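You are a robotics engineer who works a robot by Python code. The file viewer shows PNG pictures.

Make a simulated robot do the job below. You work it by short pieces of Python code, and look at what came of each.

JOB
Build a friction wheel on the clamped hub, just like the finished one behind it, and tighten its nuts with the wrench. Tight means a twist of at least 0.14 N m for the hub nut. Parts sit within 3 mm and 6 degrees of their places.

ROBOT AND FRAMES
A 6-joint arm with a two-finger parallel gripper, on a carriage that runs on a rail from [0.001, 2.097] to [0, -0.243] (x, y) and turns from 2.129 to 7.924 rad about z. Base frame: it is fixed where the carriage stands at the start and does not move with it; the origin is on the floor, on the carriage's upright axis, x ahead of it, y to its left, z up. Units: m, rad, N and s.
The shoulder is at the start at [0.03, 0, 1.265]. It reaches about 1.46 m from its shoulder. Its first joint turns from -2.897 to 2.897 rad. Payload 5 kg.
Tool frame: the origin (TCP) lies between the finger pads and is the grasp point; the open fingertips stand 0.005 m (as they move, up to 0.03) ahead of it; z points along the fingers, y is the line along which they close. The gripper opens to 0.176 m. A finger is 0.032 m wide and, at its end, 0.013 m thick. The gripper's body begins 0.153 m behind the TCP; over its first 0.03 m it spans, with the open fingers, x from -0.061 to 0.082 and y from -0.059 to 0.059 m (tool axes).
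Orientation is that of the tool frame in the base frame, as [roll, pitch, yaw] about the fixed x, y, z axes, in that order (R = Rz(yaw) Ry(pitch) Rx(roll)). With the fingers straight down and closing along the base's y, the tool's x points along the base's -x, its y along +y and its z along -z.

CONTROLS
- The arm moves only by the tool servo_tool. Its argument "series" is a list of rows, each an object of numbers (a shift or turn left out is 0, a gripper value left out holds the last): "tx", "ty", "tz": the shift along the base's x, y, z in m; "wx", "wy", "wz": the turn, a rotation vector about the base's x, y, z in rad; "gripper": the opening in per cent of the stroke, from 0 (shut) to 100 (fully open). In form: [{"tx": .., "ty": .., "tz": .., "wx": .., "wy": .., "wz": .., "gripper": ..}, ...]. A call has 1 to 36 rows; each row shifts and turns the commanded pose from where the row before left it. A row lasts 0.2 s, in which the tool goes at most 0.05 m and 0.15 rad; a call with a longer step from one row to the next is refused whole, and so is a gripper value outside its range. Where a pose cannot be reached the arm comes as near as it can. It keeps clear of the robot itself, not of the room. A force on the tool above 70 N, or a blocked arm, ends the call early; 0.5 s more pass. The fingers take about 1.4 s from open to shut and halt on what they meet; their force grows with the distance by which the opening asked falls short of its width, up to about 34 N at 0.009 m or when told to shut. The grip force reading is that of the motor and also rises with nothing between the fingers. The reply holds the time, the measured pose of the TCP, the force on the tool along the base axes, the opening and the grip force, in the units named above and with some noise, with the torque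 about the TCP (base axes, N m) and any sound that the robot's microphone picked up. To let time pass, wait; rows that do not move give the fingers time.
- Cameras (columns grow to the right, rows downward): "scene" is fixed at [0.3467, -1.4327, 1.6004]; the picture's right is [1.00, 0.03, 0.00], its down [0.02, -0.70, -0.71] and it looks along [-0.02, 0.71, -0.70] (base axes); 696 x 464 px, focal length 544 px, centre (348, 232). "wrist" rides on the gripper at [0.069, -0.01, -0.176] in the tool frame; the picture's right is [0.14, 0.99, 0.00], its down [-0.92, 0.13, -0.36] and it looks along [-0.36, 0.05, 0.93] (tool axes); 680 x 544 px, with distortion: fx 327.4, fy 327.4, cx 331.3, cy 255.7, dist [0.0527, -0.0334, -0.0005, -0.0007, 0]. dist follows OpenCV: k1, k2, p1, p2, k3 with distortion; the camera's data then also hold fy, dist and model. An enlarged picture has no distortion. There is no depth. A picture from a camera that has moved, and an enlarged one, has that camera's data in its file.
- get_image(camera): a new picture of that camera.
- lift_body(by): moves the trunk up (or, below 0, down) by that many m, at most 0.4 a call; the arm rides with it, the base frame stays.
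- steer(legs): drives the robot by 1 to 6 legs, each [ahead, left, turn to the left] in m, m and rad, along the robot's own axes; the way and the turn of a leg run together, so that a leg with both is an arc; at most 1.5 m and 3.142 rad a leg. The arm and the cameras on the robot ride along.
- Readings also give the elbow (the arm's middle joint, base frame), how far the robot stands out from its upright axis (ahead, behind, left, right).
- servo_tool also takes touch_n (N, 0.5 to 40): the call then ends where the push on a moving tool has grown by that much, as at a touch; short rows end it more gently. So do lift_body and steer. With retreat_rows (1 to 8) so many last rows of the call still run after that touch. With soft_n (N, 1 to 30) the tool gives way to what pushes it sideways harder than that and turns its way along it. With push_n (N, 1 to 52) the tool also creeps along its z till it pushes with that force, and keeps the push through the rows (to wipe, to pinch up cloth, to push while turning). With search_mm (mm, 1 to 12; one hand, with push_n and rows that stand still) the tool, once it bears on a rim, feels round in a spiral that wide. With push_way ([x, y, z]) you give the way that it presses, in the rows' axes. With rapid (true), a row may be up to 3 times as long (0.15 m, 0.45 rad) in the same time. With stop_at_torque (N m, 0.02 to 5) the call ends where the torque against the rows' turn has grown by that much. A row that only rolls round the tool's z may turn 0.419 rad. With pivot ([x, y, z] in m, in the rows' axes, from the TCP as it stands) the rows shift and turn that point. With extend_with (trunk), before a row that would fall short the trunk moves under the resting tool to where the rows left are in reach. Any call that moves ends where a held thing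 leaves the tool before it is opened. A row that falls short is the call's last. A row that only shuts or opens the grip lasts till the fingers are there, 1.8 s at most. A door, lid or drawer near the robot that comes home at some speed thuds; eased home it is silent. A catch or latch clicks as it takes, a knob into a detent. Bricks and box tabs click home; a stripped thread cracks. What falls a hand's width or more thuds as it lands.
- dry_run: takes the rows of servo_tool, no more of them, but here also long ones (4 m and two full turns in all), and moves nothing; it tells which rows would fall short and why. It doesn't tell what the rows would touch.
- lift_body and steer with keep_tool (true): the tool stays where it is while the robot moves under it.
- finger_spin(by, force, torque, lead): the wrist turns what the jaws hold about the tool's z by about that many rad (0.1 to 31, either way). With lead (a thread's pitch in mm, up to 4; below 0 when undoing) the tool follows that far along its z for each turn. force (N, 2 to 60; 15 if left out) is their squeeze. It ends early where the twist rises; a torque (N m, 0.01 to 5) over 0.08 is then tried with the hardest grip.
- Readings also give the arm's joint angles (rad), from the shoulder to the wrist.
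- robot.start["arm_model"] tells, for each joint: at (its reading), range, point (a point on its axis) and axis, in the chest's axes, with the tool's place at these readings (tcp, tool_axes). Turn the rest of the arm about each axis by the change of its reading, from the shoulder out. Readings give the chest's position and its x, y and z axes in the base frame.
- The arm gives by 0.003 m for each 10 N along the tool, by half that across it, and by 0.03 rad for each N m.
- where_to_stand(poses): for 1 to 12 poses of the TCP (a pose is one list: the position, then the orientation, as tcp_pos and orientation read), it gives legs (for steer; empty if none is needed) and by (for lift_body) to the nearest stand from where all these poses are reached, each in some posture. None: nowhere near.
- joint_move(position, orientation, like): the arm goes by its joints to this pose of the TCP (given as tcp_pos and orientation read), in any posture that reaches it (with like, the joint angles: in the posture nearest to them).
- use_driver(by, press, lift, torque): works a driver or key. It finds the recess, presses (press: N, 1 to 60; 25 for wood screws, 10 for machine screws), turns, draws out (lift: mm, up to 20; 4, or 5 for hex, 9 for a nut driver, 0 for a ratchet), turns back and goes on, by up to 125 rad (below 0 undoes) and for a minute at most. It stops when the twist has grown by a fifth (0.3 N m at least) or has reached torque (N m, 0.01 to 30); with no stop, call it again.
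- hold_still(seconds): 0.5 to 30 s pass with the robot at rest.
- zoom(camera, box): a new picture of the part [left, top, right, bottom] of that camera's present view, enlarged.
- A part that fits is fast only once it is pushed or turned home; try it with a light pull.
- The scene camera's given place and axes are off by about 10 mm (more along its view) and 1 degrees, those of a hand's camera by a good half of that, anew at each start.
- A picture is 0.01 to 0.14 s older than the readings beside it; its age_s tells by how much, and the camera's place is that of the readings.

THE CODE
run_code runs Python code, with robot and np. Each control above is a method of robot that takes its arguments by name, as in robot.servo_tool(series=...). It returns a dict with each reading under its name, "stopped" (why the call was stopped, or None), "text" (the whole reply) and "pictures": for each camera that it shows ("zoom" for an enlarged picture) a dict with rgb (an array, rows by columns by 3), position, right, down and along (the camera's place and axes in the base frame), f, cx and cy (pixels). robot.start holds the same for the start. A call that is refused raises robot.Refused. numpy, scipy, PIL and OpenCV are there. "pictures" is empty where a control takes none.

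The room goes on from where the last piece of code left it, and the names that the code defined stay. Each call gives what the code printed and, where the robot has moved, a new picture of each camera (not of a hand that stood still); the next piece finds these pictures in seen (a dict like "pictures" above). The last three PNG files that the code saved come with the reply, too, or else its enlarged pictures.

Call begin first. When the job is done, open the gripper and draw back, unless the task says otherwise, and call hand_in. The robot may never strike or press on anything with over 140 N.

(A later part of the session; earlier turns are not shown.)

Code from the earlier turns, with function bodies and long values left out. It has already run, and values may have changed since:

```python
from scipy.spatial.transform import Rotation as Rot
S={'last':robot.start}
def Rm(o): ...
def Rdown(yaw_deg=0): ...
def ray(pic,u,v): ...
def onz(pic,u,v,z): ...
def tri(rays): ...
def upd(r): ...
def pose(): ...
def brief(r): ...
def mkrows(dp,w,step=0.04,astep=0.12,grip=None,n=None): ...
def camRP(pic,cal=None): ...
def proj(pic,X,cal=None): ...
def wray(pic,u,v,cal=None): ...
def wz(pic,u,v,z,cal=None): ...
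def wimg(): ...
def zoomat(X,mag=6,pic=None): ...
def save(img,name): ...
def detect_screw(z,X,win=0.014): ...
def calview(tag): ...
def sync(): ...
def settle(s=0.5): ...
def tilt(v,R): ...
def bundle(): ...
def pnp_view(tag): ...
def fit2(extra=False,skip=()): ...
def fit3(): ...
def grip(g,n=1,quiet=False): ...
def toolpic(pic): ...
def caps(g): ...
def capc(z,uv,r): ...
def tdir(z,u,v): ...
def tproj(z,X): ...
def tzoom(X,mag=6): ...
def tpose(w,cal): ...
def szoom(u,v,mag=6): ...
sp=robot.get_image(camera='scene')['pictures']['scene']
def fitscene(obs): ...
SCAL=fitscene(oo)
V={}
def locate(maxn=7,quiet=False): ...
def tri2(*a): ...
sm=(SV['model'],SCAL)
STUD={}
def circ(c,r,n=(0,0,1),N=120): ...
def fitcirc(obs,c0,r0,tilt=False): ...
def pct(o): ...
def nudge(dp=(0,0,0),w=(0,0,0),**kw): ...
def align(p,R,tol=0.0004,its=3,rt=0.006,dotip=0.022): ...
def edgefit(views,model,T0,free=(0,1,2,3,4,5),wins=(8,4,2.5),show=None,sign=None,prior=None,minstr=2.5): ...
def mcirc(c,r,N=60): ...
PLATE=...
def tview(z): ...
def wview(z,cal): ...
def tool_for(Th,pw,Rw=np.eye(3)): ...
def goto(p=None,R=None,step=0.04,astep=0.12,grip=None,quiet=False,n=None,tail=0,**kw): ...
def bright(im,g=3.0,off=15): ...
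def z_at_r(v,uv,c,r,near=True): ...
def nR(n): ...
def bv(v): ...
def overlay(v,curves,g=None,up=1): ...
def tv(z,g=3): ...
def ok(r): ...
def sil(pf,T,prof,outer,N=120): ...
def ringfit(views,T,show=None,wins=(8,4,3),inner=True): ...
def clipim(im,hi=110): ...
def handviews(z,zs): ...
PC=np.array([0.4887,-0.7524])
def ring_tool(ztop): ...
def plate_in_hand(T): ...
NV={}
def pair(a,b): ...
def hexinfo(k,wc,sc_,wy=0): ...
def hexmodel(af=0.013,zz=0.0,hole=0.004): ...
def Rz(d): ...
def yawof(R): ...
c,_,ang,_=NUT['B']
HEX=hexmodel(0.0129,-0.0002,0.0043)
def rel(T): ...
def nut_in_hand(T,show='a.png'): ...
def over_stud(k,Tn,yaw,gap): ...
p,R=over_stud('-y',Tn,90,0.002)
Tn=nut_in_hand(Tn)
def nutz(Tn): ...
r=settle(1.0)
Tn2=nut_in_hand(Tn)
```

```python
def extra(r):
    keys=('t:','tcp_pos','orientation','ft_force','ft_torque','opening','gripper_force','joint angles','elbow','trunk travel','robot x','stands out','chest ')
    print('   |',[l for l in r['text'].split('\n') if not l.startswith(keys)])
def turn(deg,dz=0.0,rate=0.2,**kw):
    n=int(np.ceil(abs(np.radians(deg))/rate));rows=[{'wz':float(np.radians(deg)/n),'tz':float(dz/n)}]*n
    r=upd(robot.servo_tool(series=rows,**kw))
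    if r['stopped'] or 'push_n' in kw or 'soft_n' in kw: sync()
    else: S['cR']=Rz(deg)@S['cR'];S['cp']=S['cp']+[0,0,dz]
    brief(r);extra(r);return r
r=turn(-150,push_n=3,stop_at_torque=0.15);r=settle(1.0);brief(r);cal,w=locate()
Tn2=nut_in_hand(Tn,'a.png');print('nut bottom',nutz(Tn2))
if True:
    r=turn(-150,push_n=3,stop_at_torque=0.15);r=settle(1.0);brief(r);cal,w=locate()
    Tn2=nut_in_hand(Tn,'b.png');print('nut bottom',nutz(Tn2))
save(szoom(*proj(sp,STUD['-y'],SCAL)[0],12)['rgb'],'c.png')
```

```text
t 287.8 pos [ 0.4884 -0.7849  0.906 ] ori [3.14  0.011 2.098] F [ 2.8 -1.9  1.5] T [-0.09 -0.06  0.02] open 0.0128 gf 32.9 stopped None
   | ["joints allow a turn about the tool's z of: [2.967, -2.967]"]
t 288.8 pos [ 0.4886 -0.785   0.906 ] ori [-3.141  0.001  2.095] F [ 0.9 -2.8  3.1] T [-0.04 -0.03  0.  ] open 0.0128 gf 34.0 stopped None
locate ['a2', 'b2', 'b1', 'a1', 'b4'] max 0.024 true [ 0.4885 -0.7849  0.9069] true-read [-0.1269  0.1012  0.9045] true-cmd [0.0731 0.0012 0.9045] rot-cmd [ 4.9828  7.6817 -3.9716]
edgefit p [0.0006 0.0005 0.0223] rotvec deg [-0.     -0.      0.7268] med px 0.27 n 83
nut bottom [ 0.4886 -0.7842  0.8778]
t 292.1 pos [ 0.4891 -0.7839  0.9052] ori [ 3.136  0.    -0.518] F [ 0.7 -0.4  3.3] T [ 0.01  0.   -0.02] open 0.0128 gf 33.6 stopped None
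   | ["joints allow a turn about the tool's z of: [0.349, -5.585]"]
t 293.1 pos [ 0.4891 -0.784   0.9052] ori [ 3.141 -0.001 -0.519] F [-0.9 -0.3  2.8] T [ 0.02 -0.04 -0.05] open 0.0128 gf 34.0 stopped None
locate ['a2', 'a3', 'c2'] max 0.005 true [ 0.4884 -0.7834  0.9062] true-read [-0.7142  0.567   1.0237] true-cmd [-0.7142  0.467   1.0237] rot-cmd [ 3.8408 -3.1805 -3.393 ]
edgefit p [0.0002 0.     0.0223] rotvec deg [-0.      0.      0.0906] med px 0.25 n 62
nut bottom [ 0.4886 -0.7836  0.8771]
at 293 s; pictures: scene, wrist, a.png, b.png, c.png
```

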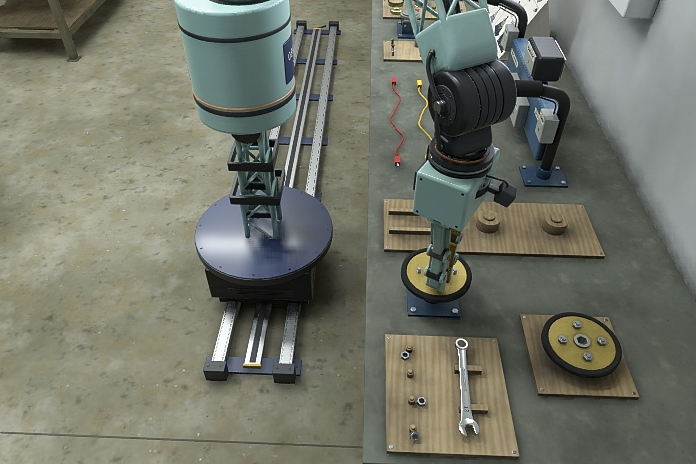

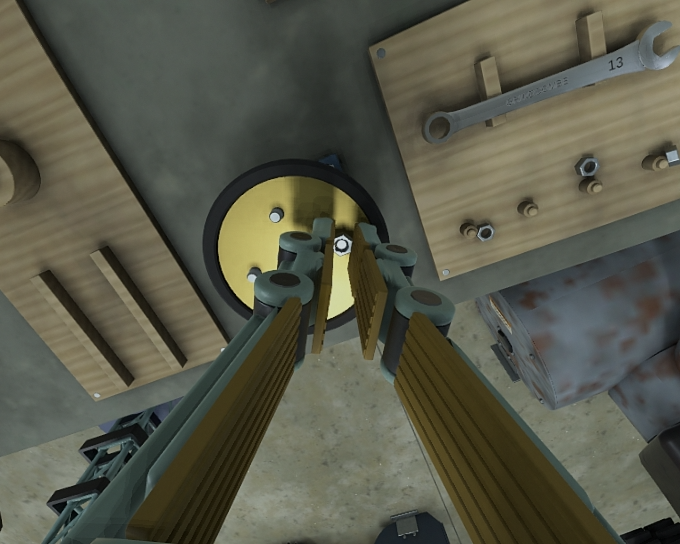

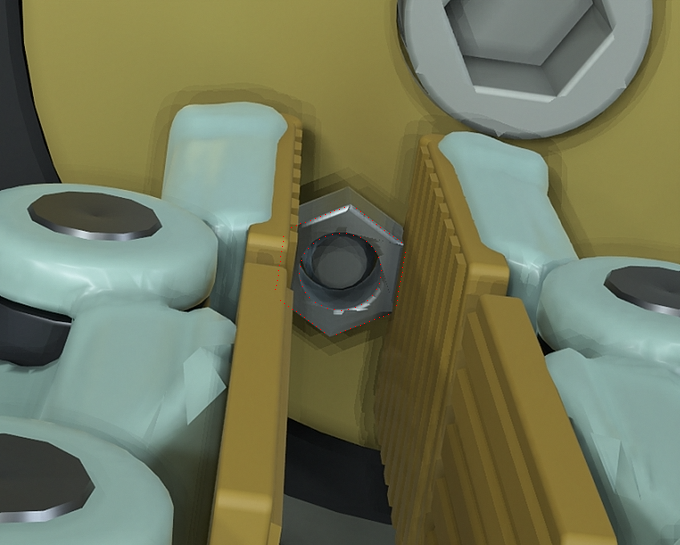

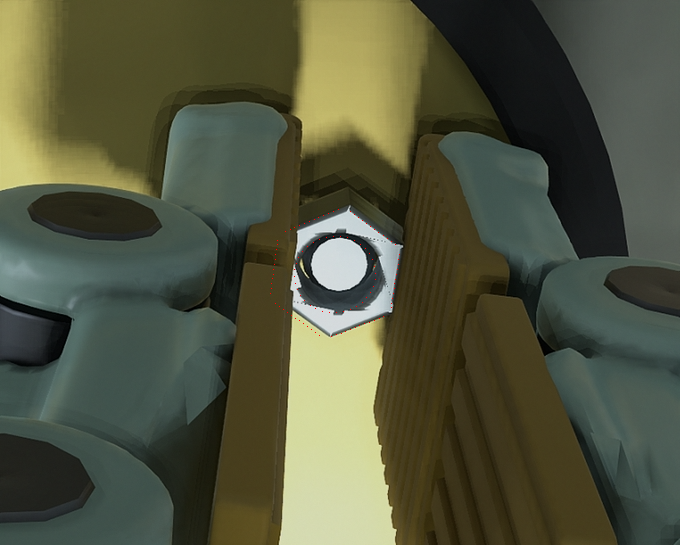

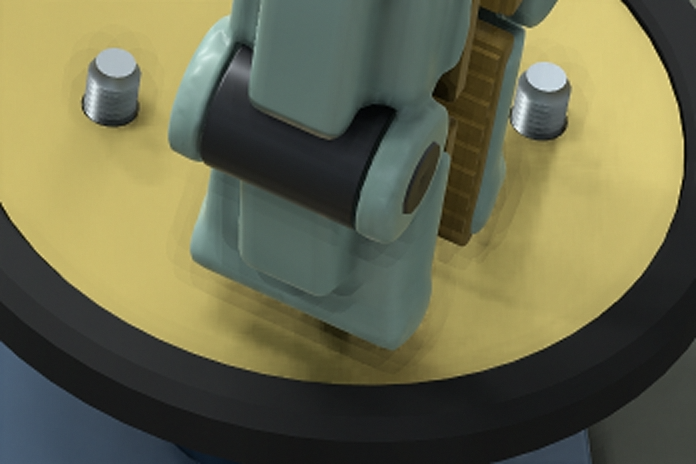

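```python
r=nudge([0,0,0.002],n=2);r=settle(1.0);brief(r);cal,w=locate()
r=nudge([0,0,-0.001],n=1,quiet=True)
def yaw_now(): 
    return np.degrees(np.arctan2(-S['tR'][1,0],-S['tR'][0,0]))
def regrip_pose(k,yaw,tipz):
    R=Rdown(yaw);return np.r_[STUD[k][:2],tipz+0.028]-R@[0.0003,0.0005,0],R
def back(k,yaw,tipz,deg=300,op=0.021):
    grip(pct(op),2,True)
    p,R=regrip_pose(k,yaw,tipz)
    nudge([0,0,0.001],quiet=True)
    n=int(np.ceil(np.radians(deg)/0.35));r=upd(robot.servo_tool(series=[{'wz':float(np.radians(deg)/n)}]*n));assert not r['stopped'],r['stopped']
    S['cR']=Rz(deg)@S['cR']
    goto(None,R,quiet=True)
    return align(p,R,dotip=0.028,tol=0.00055,its=3,rt=0.012)
cal,w=back('-y',90,0.8794)
Tq=nut_in_hand((Rdown(0),np.array([0.0003,0.0005,S['tp'][2]-0.884])))
```

```text
t 293.8 pos [ 0.4891 -0.784   0.9052] ori [ 3.139 -0.003 -0.517] F [-0.1 -1.5 -3.5] T [-0.06 -0.04  0.  ] open 0.0128 gf 33.6 stopped None
t 294.8 pos [ 0.4891 -0.784   0.9052] ori [ 3.139 -0.003 -0.517] F [ 0.3  0.4 -3. ] T [-0.01 -0.02 -0.01] open 0.0128 gf 34.0 stopped None
locate ['a2', 'a3', 'c2'] max 0.006 true [ 0.4884 -0.7834  0.9062] true-read [-0.6791  0.5569  1.0072] true-cmd [-0.6791  0.4569 -0.9928] rot-cmd [ 4.0702 -2.5311 -0.3697]
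locate ['a2', 'a3', 'b2', 'c2'] max 0.018 true [ 0.4889 -0.7835  0.9069] true-read [0.1574 1.1738 0.4005] true-cmd [-0.2426  0.3738 -0.2995] rot-cmd [-3.5561 -7.6514 -1.2514]
left tip err mm [ 0.0377 -0.2947  0.4985] rot mrad [3.5561 7.6514 1.2514]
edgefit p [0.0005 0.0005 0.0229] rotvec deg [ 0.    0.   -0.77] med px 0.3 n 82
at 302 s; pictures: scene, wrist, a.png
```

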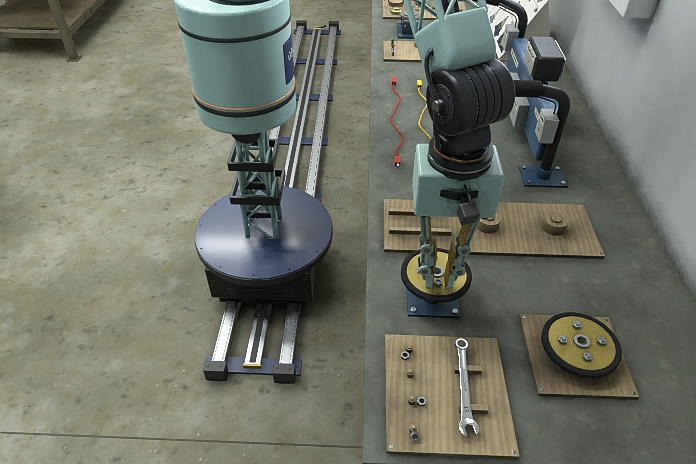

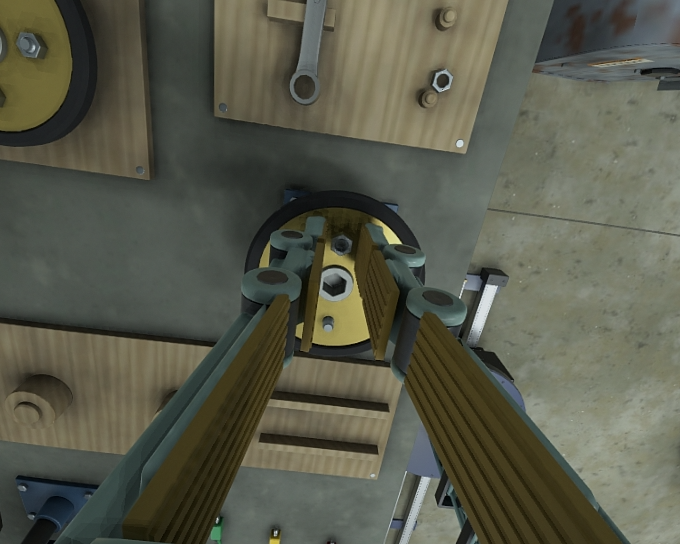

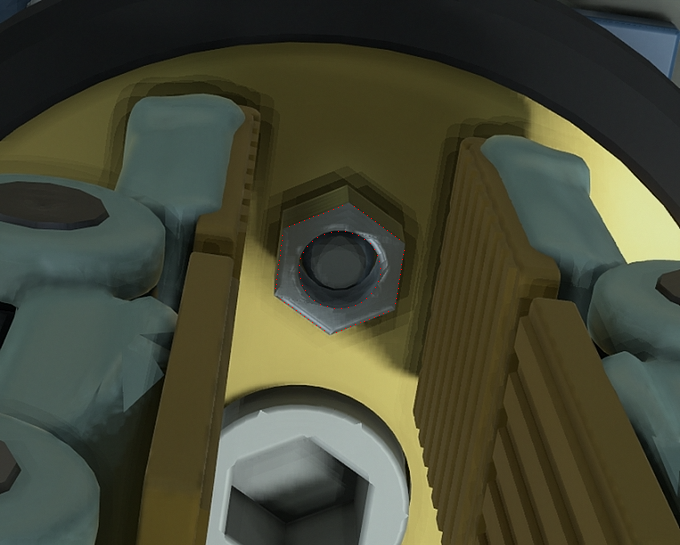

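```python
def nut_on_stud(k,z0,ang0,cal,w,show='a.png',wins=(10,5,3),scene=True):
    X=np.r_[STUD[k][:2],z0];z=zoomat(X,6,w);vs=[wview(z,cal)]
    if scene: vs.append(wview(szoom(*proj(sp,X,SCAL)[0],12),SCAL))
    T=edgefit(vs,HEX,(Rz(ang0),X),free=(2,5),wins=wins,show=show,minstr=4)
    a=(yawof(T[0])+30)%60-30;print(k,'nut top',T[1][2].round(4),'corner angle',round(a,1));return T[1][2],a
def stroke(deg=300,force=0,tq=0.12):
    grip(force,2,True)
    r=turn(-deg,dz=-0.00125*deg/360,stop_at_torque=tq,rate=0.2);return r
zt,a=nut_on_stud('-y',0.884,90,cal,w,None)
for i in range(2):
    r=stroke();r=settle(0.5);brief(r)
    cal,w=back('-y',90,0.8793)
    zt,a=nut_on_stud('-y',zt-0.00104,90,cal,w,'a.png')
    if abs(((a-90)+30)%60-30)>8: break
```

```text
edgefit p [ 0.4886 -0.7842  0.8841] rotvec deg [0.     0.     0.5958] med px 0.47 n 216
-y nut top 0.8841 corner angle -29.4
t 308.8 pos [ 0.488  -0.7834  0.9049] ori [-3.139 -0.002 -0.522] F [ 0.8 -1.7  0.4] T [-0.06  0.    0.01] open 0.0129 gf 33.8 stopped None
   | ["joints allow a turn about the tool's z of: [0.349, -5.585]"]
t 309.3 pos [ 0.488  -0.7834  0.9049] ori [-3.139 -0.002 -0.52 ] F [-0.1 -0.2 -0.9] T [ 0.   -0.01 -0.02] open 0.0129 gf 33.9 stopped None
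locate ['a2', 'a3', 'b2', 'c2'] max 0.017 true [ 0.4893 -0.7838  0.9078] true-read [-0.1827  1.185   1.8928] true-cmd [0.2173 0.085  0.6344] rot-cmd [-1.7731 -4.3811  3.009 ]
left tip err mm [-0.3308 -0.0561 -0.4931] rot mrad [ 1.7731  4.3811 -3.009 ]
edgefit p [ 0.4886 -0.7842  0.883 ] rotvec deg [0.     0.     0.1368] med px 0.47 n 212
-y nut top 0.883 corner angle -29.9
t 322.9 pos [ 0.4891 -0.7848  0.906 ] ori [-3.14  -0.002 -0.529] F [ 0.  -0.3  0.3] T [-0.05  0.    0.03] open 0.0 gf 24.8 stopped None
   | ["joints allow a turn about the tool's z of: [0.349, -5.585]"]
t 323.4 pos [ 0.4892 -0.7848  0.9058] ori [-3.14  -0.003 -0.523] F [ 0.   0.1 -0.1] T [ 0.02 -0.02 -0.02] open 0.0 gf 24.3 stopped None
locate ['a2', 'a3', 'b2', 'c2'] max 0.017 true [ 0.4888 -0.7834  0.9088] true-read [-0.5566  0.7542  0.8996] true-cmd [-0.2566  0.4542  1.6829] rot-cmd [ 2.1806 -3.1026  1.2221]
locate ['a2', 'a3', 'b2', 'c2'] max 0.014 true [ 0.4888 -0.7845  0.9078] true-read [0.6392 1.1445 1.167 ] true-cmd [-0.4398 -0.0196  2.1501] rot-cmd [ 2.334  -3.394   1.2149]
left tip err mm [ 0.1751  0.4695 -0.4673] rot mrad [-2.334   3.394  -1.2149]
edgefit p [ 0.4886 -0.7842  0.883 ] rotvec deg [ 0.      0.     -1.2486] med px 0.38 n 213
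-y nut top 0.883 corner angle 28.8
at 331 s; pictures: scene, wrist, a.png
```

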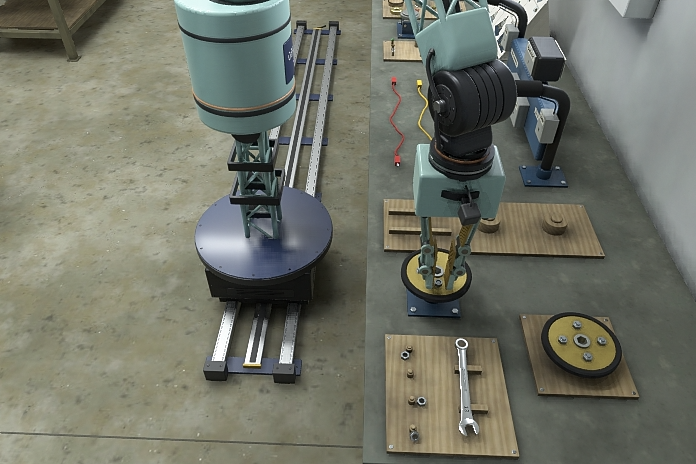

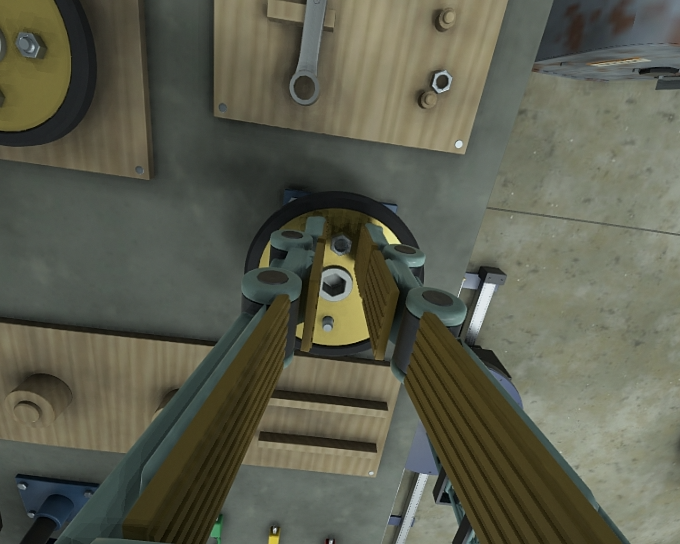

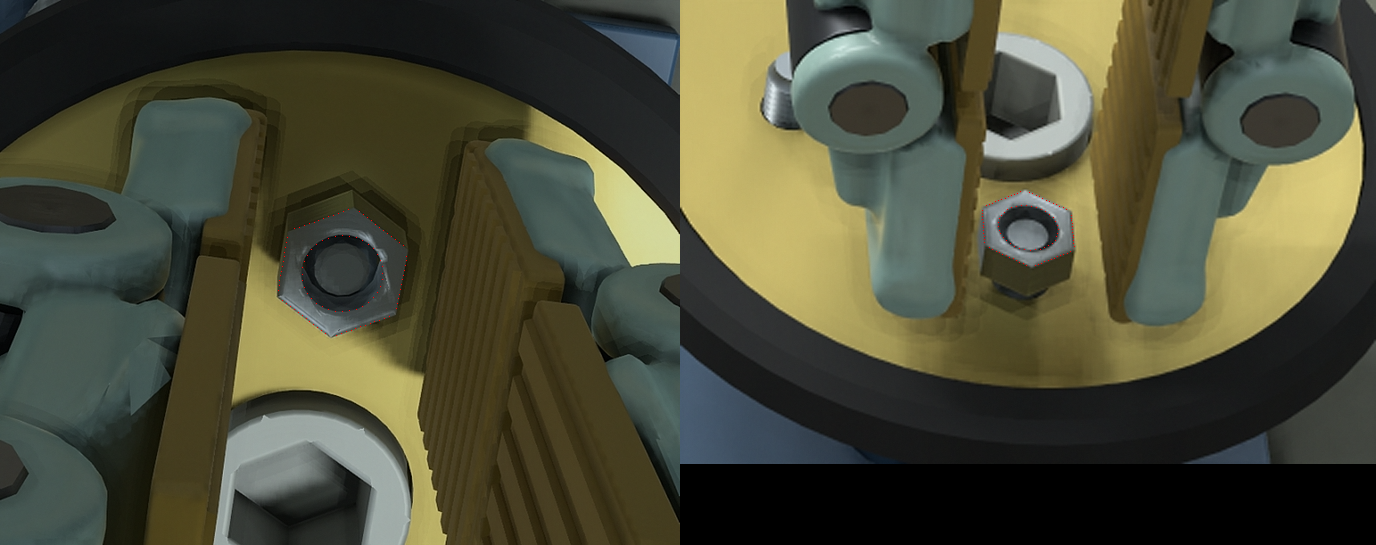

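```python
OPT={'-y':(-90,1),'+x':(0,1),'+y':(-90,-1),'-x':(0,-1)}
def off_pose(k,yaw,tipz):
    sg=OPT[k][1];R=Rdown(yaw)@Rot.from_euler('y',-4*sg,degrees=True).as_matrix()
    g=np.array([sg*0.013,0.0005,0.026]);return np.r_[STUD[k][:2],tipz+0.002]-R@g,R,g
def pturn(deg,piv,dz=0.0,rate=10,quiet=False,tail=0,**kw):
    n=int(np.ceil(abs(deg)/rate));rows=[{'wz':float(np.radians(deg)/n),'tz':float(dz/n)}]*n+[{'tx':0.0}]*tail
    R0=S['cR'].copy();m0=pose()[1]
    r=upd(robot.servo_tool(series=rows,pivot=[float(x) for x in piv],**kw))
    if r['stopped'] or 'push_n' in kw or 'soft_n' in kw: sync()
    else: S['cR']=Rz(deg)@R0;S['cp']=S['cp']+piv-Rz(deg)@piv+[0,0,dz]
    if not quiet: brief(r)
    return r
def alignpt(p,R,g,tol=0.0006,its=3,rt=0.012,quiet=True):
    for i in range(its+1):
        settle(0.6);cal,w=locate(quiet=True)
        dw=Rot.from_matrix(R@S['tR'].T).as_rotvec()
        e=(np.array(p)+R@g)-(S['tp']+S['tR']@g)
        if (np.abs(e).max()<tol and np.linalg.norm(dw)<rt) or i==its: break
        if np.linalg.norm(dw)<rt: nudge(e*0.8,quiet=True)
        else: nudge(np.array(p)-S['tp'],dw,quiet=True)
    print('aligned: err mm',(e*1000).round(2),'rot mrad',(dw*1000).round(1),'its',i)
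    return cal,w
k='-y';y0=OPT[k][0]+60
nudge([0,0,0.010],quiet=True)
p,R,g=off_pose(k,y0,0.886);goto(S['cp']+p-S['tp']-[0,0,0.010],R,grip=pct(0.0185),astep=0.14,quiet=True)
cal,w=alignpt(p,R,g)
p,R,g=off_pose(k,y0,0.8762);r=nudge(p-S['tp'],step=0.001,touch_n=3)
cal,w=alignpt(p,R,g)
zt,a=nut_on_stud(k,0.883,y0,cal,w,'a.png',scene=False)
```

```text
aligned: err mm [ 0.43 -0.34  0.44] rot mrad [ 9.2 -4.7  0.3] its 1
t 339.1 pos [ 0.4986 -0.7906  0.9056] ori [-3.133  0.068  2.618] F [-0.1 -1.2  0.1] T [0.   0.02 0.01] open 0.0186 gf 0.1 stopped None
aligned: err mm [-0.6   0.53 -0.12] rot mrad [ 8.8 -5.2  0.2] its 2
edgefit p [ 0.4886 -0.7842  0.8829] rotvec deg [ 0.      0.     -0.9942] med px 0.29 n 108
-y nut top 0.8829 corner angle 29.0
at 342 s; pictures: scene, wrist, a.png
```

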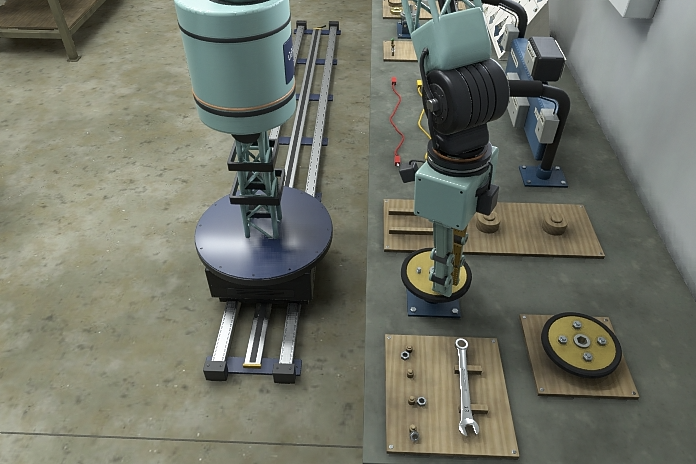

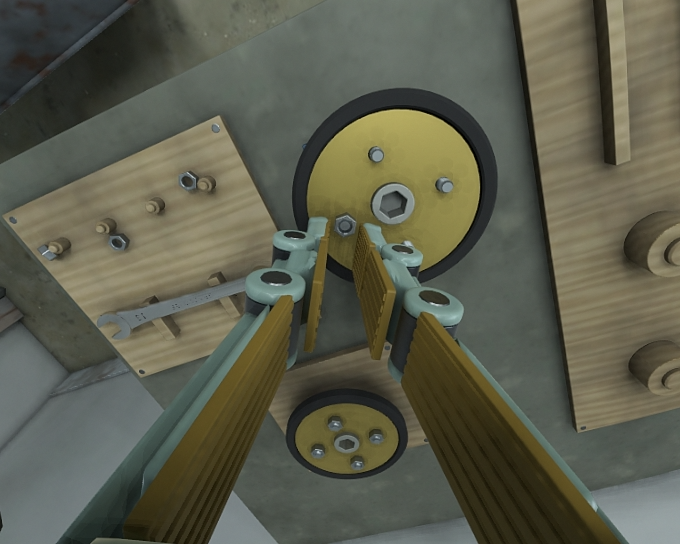

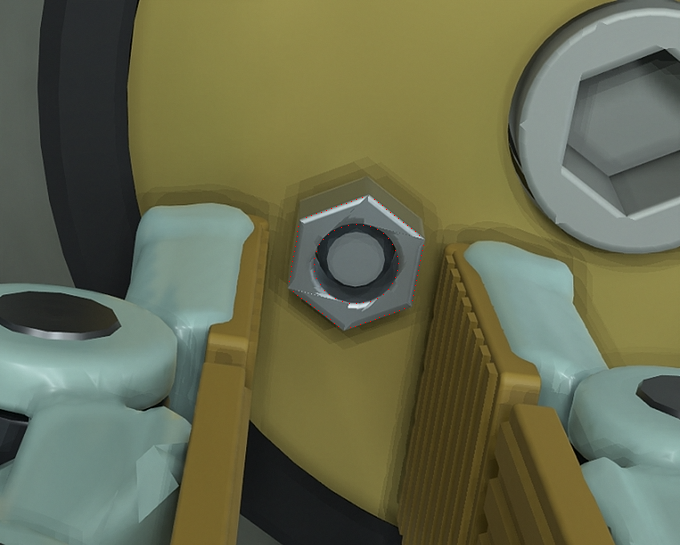

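```python
def off_pose(k,yaw,tipz):
    sg=OPT[k][1];R=Rdown(yaw)@Rot.from_euler('y',-4*sg,degrees=True).as_matrix()
    g=np.array([sg*0.0117,0.0005,0.026]);return np.r_[STUD[k][:2],tipz+0.002]-R@g,R,g
def off_stroke(k,zt,deg=120,show='a.png'):
    y0=OPT[k][0]+60
    p,R,g=off_pose(k,y0,0)
    grip(pct(0.009),1,True)
    r=pturn(-deg,S['cR']@g,dz=-0.00125*deg/360,tail=1)
    grip(pct(0.0185),1,True)
    if r['stopped']: return None
    r=pturn(deg,S['cR']@g,rate=15,quiet=True)
    zt=zt-0.00125*deg/360
    p,R,g=off_pose(k,y0,max(0.8741,zt-0.0068))
    cal,w=alignpt(p,R,g,tol=0.0008,its=2)
    return nut_on_stud(k,zt,y0,cal,w,show,scene=False)
p,R,g=off_pose(k,y0,0.8762);cal,w=alignpt(p,R,g)
for i in range(2):
    zt,a=off_stroke(k,zt,show=f'{"ab"[i]}.png')
```

```text
aligned: err mm [-0.24 -0.3   0.18] rot mrad [ 8.4 -5.7  0.4] its 1
t 347.2 pos [ 0.4798 -0.7895  0.9025] ori [3.14  0.071 0.524] F [-0.8 -5.9 -0.2] T [-0.24  0.08 -0.04] open 0.0132 gf 12.4 stopped None
Traceback (most recent call last):
  File "code62", line 19, in <module>
    zt,a=off_stroke(k,zt,show=f'{"ab"[i]}.png')
         ~~~~~~~~~~^^^^^^^^^^^^^^^^^^^^^^^^^^^^
  File "code62", line 12, in off_stroke
    r=pturn(deg,S['cR']@g,rate=15,quiet=True)
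  File "code61", line 9, in pturn
    r=upd(robot.servo_tool(series=rows,pivot=[float(x) for x in piv],**kw))
          ~~~~~~~~~~~~~~~~^^^^^^^^^^^^^^^^^^^^^^^^^^^^^^^^^^^^^^^^^^^^^^^^
Refused: row 1 steps farther than a row can; nothing moved
at 348 s; pictures: scene, wrist, 1067_zoom.png, 1068_zoom.png, 1069_zoom.png
```

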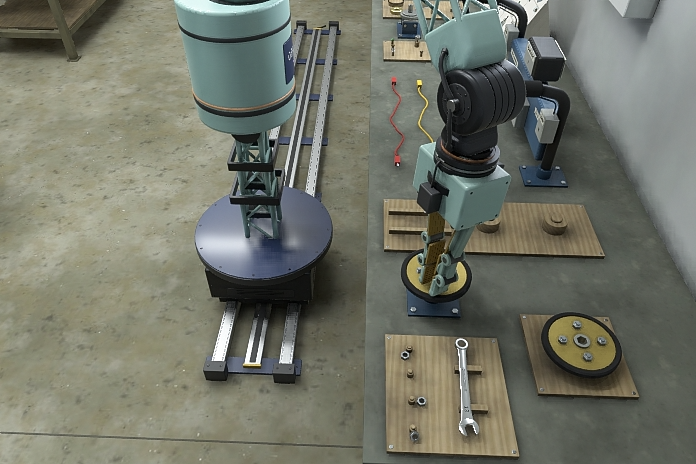

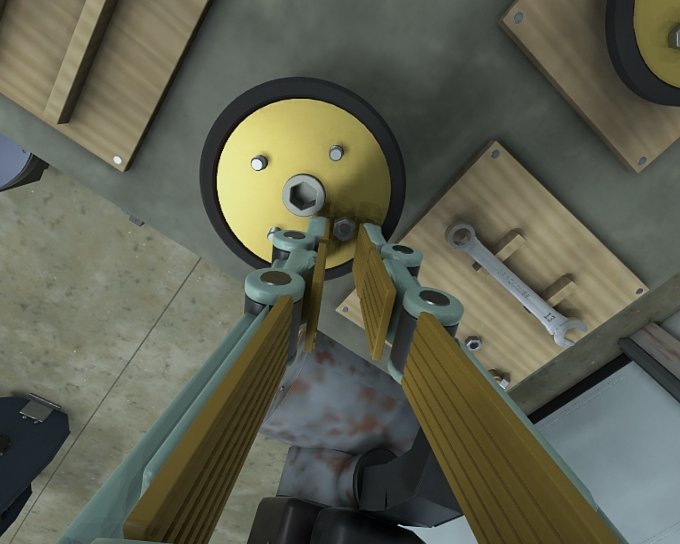

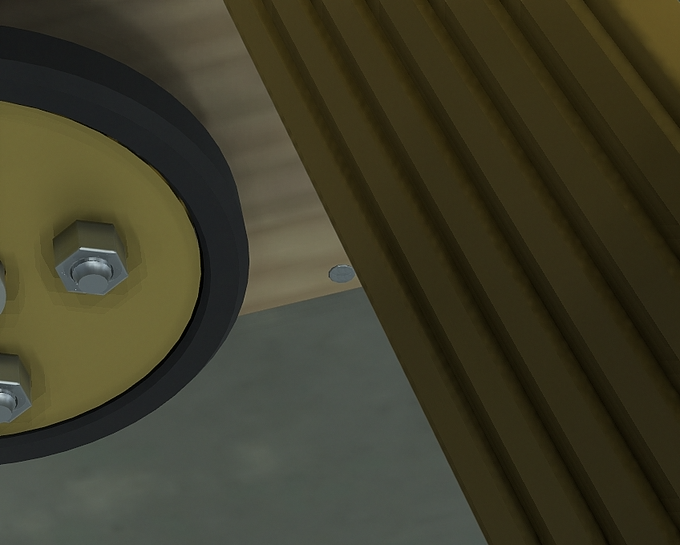

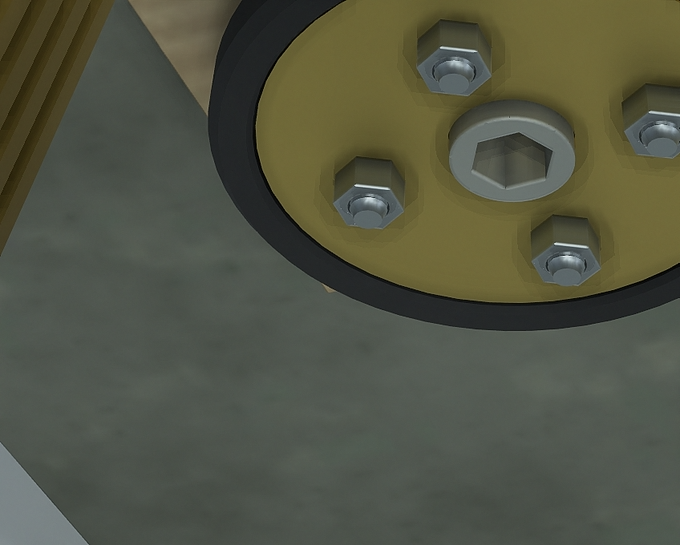

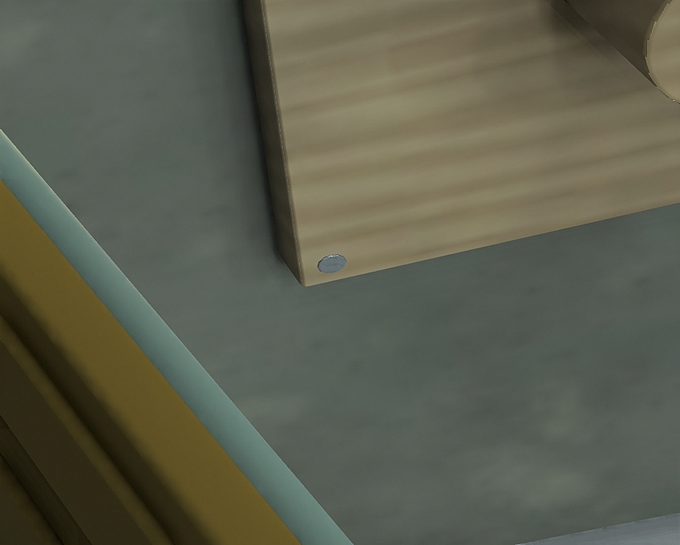

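```python
r=settle(0.7);brief(r);cal,w=locate();print('axis err',(S['tp']+S['tR']@g-np.r_[STUD[k][:2],0.8778])*1000)
nut_on_stud(k,0.8825,y0,cal,w,'a.png',scene=False)
def pturn(deg,piv,dz=0.0,rate=8,quiet=False,tail=0,**kw):
    n=int(np.ceil(abs(deg)/rate));rows=[{'wz':float(np.radians(deg)/n),'tz':float(dz/n)}]*n+[{'tx':0.0}]*tail
    R0=S['cR'].copy()
    r=upd(robot.servo_tool(series=rows,pivot=[float(x) for x in piv],**kw))
    if r['stopped'] or 'push_n' in kw or 'soft_n' in kw: sync()
    else: S['cR']=Rz(deg)@R0;S['cp']=S['cp']+piv-Rz(deg)@piv+[0,0,dz]
    if not quiet: brief(r)
    return r
r=pturn(120,S['cR']@g);r=settle(0.6);cal,w=locate();print('axis err',(S['tp']+S['tR']@g-np.r_[STUD[k][:2],0.8778])*1000)
zt,a=nut_on_stud(k,0.8825,y0,cal,w,'b.png',scene=False)
```

```text
t 349.1 pos [ 0.4799 -0.7894  0.9025] ori [3.14  0.074 0.521] F [ 0.1  0.1 -0.4] T [-0.03 -0.03 -0.02] open 0.0188 gf 0.0 stopped None
locate ['a2', 'a3', 'c1', 'b2', 'b1'] max 0.035 true [ 0.48   -0.7886  0.9044] true-read [0.1341 0.8435 1.9063] true-cmd [-1.1693 -1.0277  2.5661] rot-cmd [-4.1047  5.2373 -1.2115]
axis err [ 0.077   0.0395 -0.2104]
edgefit p [ 0.4886 -0.7842  0.8824] rotvec deg [ 0.      0.     -0.1633] med px 0.58 n 104
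-y nut top 0.8824 corner angle 29.8
t 352.6 pos [ 0.4981 -0.7893  0.9035] ori [-3.135  0.067  2.618] F [ 0.5  0.4 -0.1] T [-0.02  0.03 -0.02] open 0.0188 gf 0.0 stopped None
locate ['b2', 'a2', 'b4', 'c3'] max 0.045 true [ 0.497  -0.789   0.9049] true-read [0.0374 0.0345 1.519 ] true-cmd [-1.2402 -0.5706  3.0788] rot-cmd [-5.3362  4.5963 -3.0541]
axis err [0.0342 0.4998 0.3762]
edgefit p [ 0.4886 -0.7842  0.8827] rotvec deg [ 0.      0.     -0.1747] med px 0.31 n 108
-y nut top 0.8827 corner angle 29.8
at 353 s; pictures: scene, wrist, a.png, b.png
```

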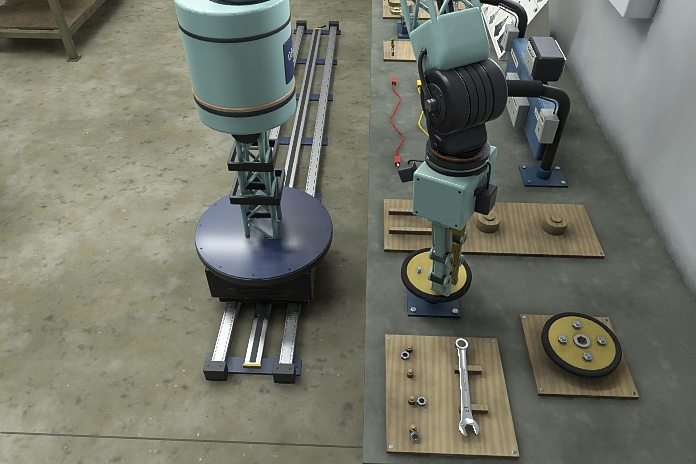

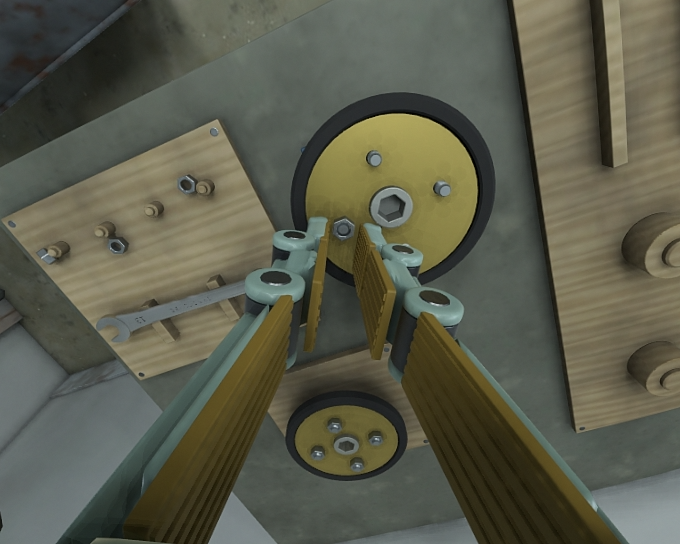

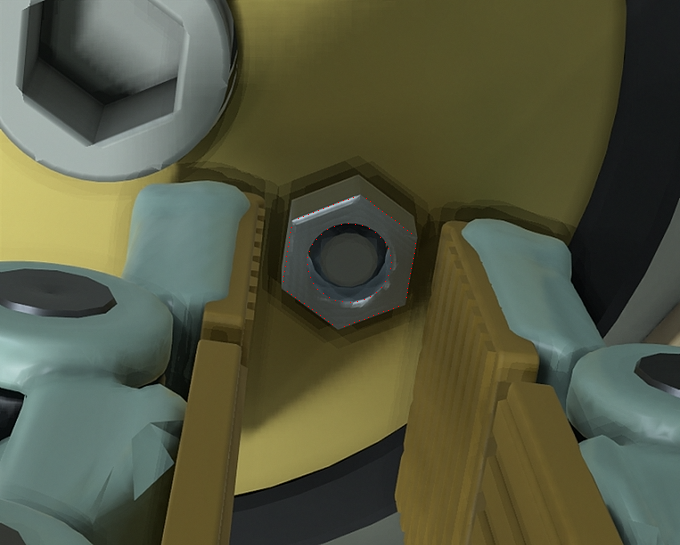

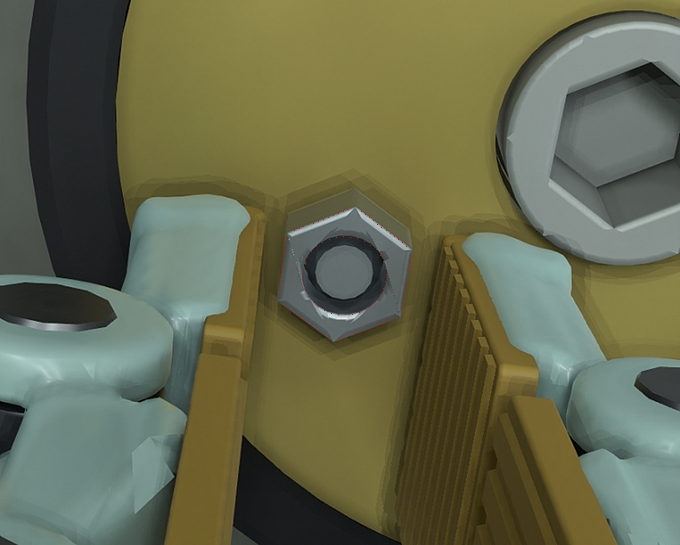

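```python
def off_stroke(k,zt,deg=120,show='a.png'):
    y0=OPT[k][0]+60
    p,R,g=off_pose(k,y0,0)
    grip(pct(0.009),1,True)
    r=pturn(-deg,S['cR']@g,dz=-0.00125*deg/360,tail=2)
    good=(not r['stopped']) and 0.0122<r['opening']<0.0137
    grip(pct(0.0185),1,True)
    if r['stopped']: raise RuntimeError(r['stopped'])
    r=pturn(deg,S['cR']@g,quiet=True)
    zt=zt-0.00125*deg/360
    p,R,g=off_pose(k,y0,max(0.8741,zt-0.0068))
    cal,w=alignpt(p,R,g,tol=0.0008,its=2)
    zm,a=nut_on_stud(k,zt,y0,cal,w,show,scene=False)
    return zt,zm,a,good
zt=0.88256
for i in range(5):
    zt,zm,a,good=off_stroke(k,zt,show=None);print('expected',round(zt,5))
    if not good or abs(zm-zt)>0.0005 or abs((a-y0+30)%60-30)>8: break
```

```text
t 358.5 pos [ 0.4802 -0.7885  0.904 ] ori [3.137 0.069 0.518] F [ 1.1 -6.8  0.1] T [-0.28 -0.06 -0.02] open 0.0131 gf 13.6 stopped None
aligned: err mm [-0.36  0.06 -0.01] rot mrad [ 5.8 -2.1 -0.3] its 1
edgefit p [ 0.4886 -0.7842  0.8822] rotvec deg [ 0.      0.     -0.5706] med px 0.28 n 108
-y nut top 0.8822 corner angle 29.4
expected 0.88214
t 369.4 pos [ 0.48   -0.7901  0.9026] ori [3.138 0.067 0.522] F [ 2.3 -2.4 -0.1] T [-0.24 -0.06 -0.03] open 0.013 gf 12.8 stopped None
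aligned: err mm [-0.04  0.34 -0.37] rot mrad [ 5.9 -2.4  0.6] its 1
edgefit p [ 0.4886 -0.7842  0.8818] rotvec deg [ 0.      0.     -0.0724] med px 0.31 n 107
-y nut top 0.8818 corner angle 29.9
expected 0.88173
t 380.2 pos [ 0.4802 -0.7914  0.9026] ori [-3.14   0.073  0.523] F [-2.5 -5.3 -0.2] T [-0.17  0.05 -0.04] open 0.0132 gf 13.3 stopped None
aligned: err mm [ 0.19  0.39 -0.08] rot mrad [ 7.7 -5.5 -2.3] its 1
edgefit p [ 0.4886 -0.7842  0.8814] rotvec deg [ 0.      0.     -0.3072] med px 0.3 n 108
-y nut top 0.8814 corner angle 29.7
expected 0.88131
t 392.0 pos [ 0.4801 -0.7896  0.9023] ori [-3.141  0.073  0.52 ] F [ 0.8 -3.9  0.3] T [-0.1  -0.01 -0.01] open 0.0133 gf 13.0 stopped None
aligned: err mm [-0.48 -0.09  0.48] rot mrad [ 6.1 -3.6  2. ] its 0
edgefit p [ 0.4886 -0.7842  0.881 ] rotvec deg [ 0.      0.     -0.3046] med px 0.3 n 108
-y nut top 0.881 corner angle 29.7
expected 0.88089
t 401.7 pos [ 0.4807 -0.7914  0.9017] ori [-3.137  0.066  0.523] F [-1.3 -4.2  0. ] T [-0.17  0.03 -0.03] open 0.013 gf 12.9 stopped None
aligned: err mm [-0.27  0.18 -0.38] rot mrad [ 8.3 -5.   2.1] its 1
edgefit p [ 0.4886 -0.7842  0.8804] rotvec deg [0.     0.     0.0345] med px 0.3 n 107
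-y nut top 0.8804 corner angle -30.0
expected 0.88048
at 408 s; pictures: scene, wrist, 1203_zoom.png, 1204_zoom.png, 1205_zoom.png
```

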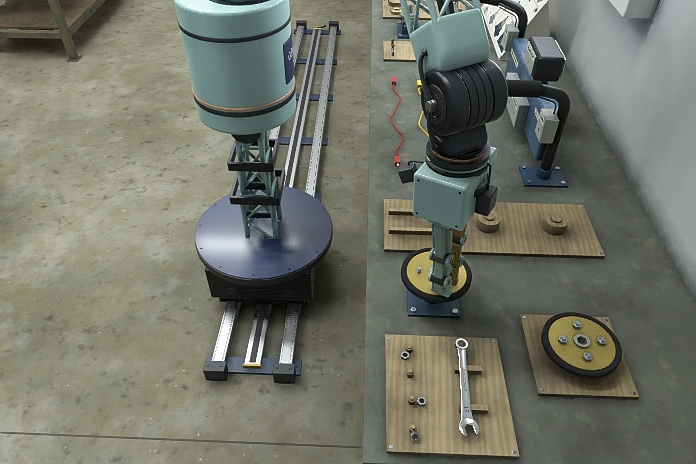

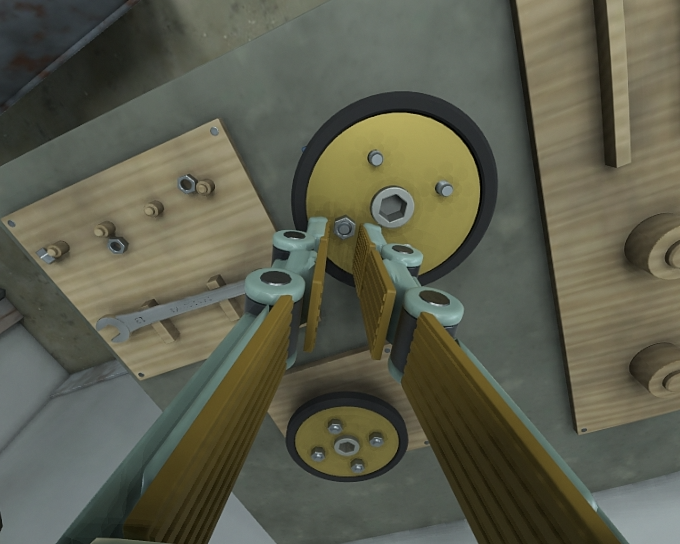

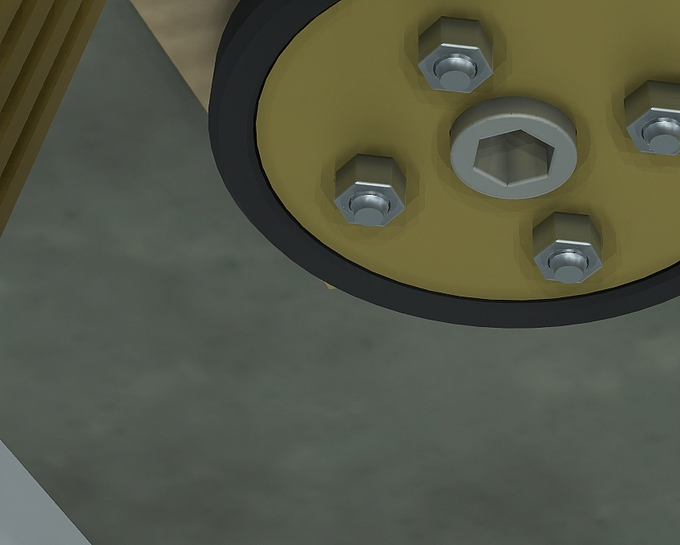

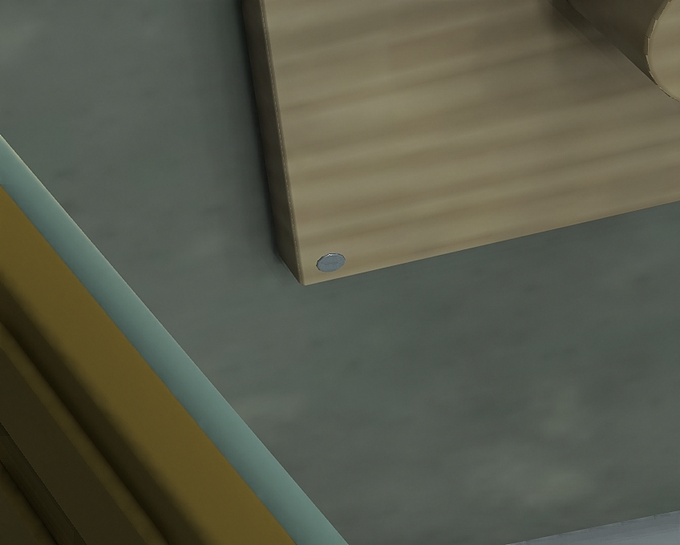

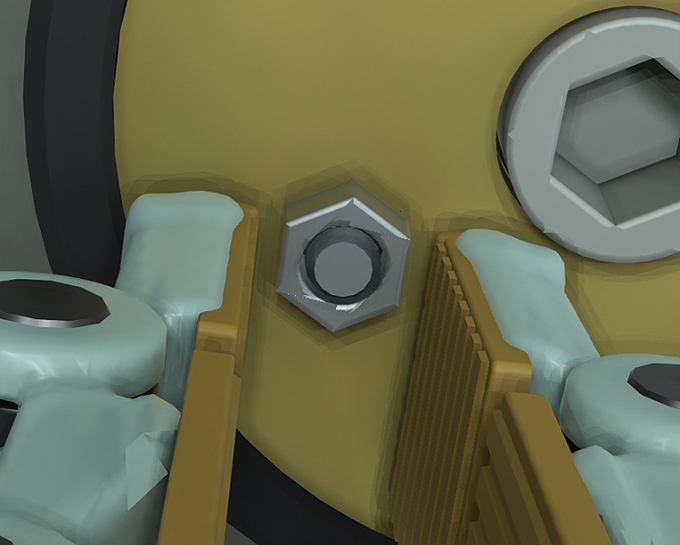

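```python
mv=[wview(*V['modA']),wview(*sm)]
Tm=edgefit(mv,[mcirc([0,0,0],0.0531,200)],(np.eye(3),np.array([0.7228,-0.8723,0.8438])),free=(0,1,2),wins=(3,2))
for d,a0 in [((-1,0),0),((1,0),0),((0,-1),0),((0,1),0)]:
    X=np.array([0.7228+0.032*d[0],-0.8723+0.032*d[1],0.8506])
    T=edgefit(mv,HEX[:1],(Rz(a0),X),free=(0,1,2,5),wins=(6,3,2),show='a.png',minstr=4)
# nut height from the board picture (vertical edge of nut C)
v=NV['Cs'];top=wz(v[0],986-680,335.5,0.8178,SCAL);p_,d_=wray(v[0],985-680,361,SCAL);print(top,p_+d_*(top[1]-p_[1])/d_[1])
v=NV['As'];top=wz(v[0],1010-680,337,0.8178,SCAL);p_,d_=wray(v[0],1009-680,359,SCAL);print(top,p_+d_*(top[1]-p_[1])/d_[1])
nudge([0,0,0.012],quiet=True);goto([0.53,-0.73,0.95],Rdown(-30),grip=60,quiet=True);settle(0.8);cal,w=locate()
zs=szoom(*proj(sp,STUD['-y'],SCAL)[0],12);zt,a=nut_on_stud('-y',0.8805,30,cal,w,'b.png')
Tp=edgefit([wview(zoomat(np.r_[PC,0.874],3,w),cal),wview(szoom(438,272,6),SCAL)],PLATE[:1],(np.eye(3),np.r_[PC,0.8725]),free=(0,1,2,3,4),wins=(4,3,2))
```

```text
edgefit p [ 0.7228 -0.8724  0.8439] rotvec deg [0. 0. 0.] med px 0.26 n 400
edgefit p [ 0.6909 -0.8723  0.8499] rotvec deg [ 0.      0.     -0.2395] med px 0.21 n 144
edgefit p [ 0.7548 -0.8723  0.8501] rotvec deg [0.     0.     0.5147] med px 0.08 n 144
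edgefit p [ 0.7228 -0.9042  0.8499] rotvec deg [0.     0.     0.1192] med px 0.19 n 144
edgefit p [ 0.7229 -0.8404  0.85  ] rotvec deg [0.     0.     0.1733] med px 0.24 n 144
[ 0.4516 -0.9829  0.8178] [ 0.4521 -0.9829  0.8113]
[ 0.4308 -0.9003  0.8178] [ 0.4311 -0.9003  0.8124]
locate ['b2', 'a3', 'b1', 'b4', 'a2', 'c1'] max 0.023 true [ 0.5272 -0.7305  0.955 ] true-read [-0.4624  0.5673  0.8676] true-cmd [-2.7624 -0.5327  4.9676] rot-cmd [-4.1559  1.2493 -1.7926]
edgefit p [ 0.4886 -0.7842  0.8805] rotvec deg [0.     0.     0.0442] med px 0.6 n 206
-y nut top 0.8805 corner angle -30.0
edgefit p [ 0.4886 -0.7527  0.8727] rotvec deg [ 0.0952 -0.169  -0.    ] med px 0.24 n 226
at 410 s; pictures: scene, wrist, a.png, b.png
```

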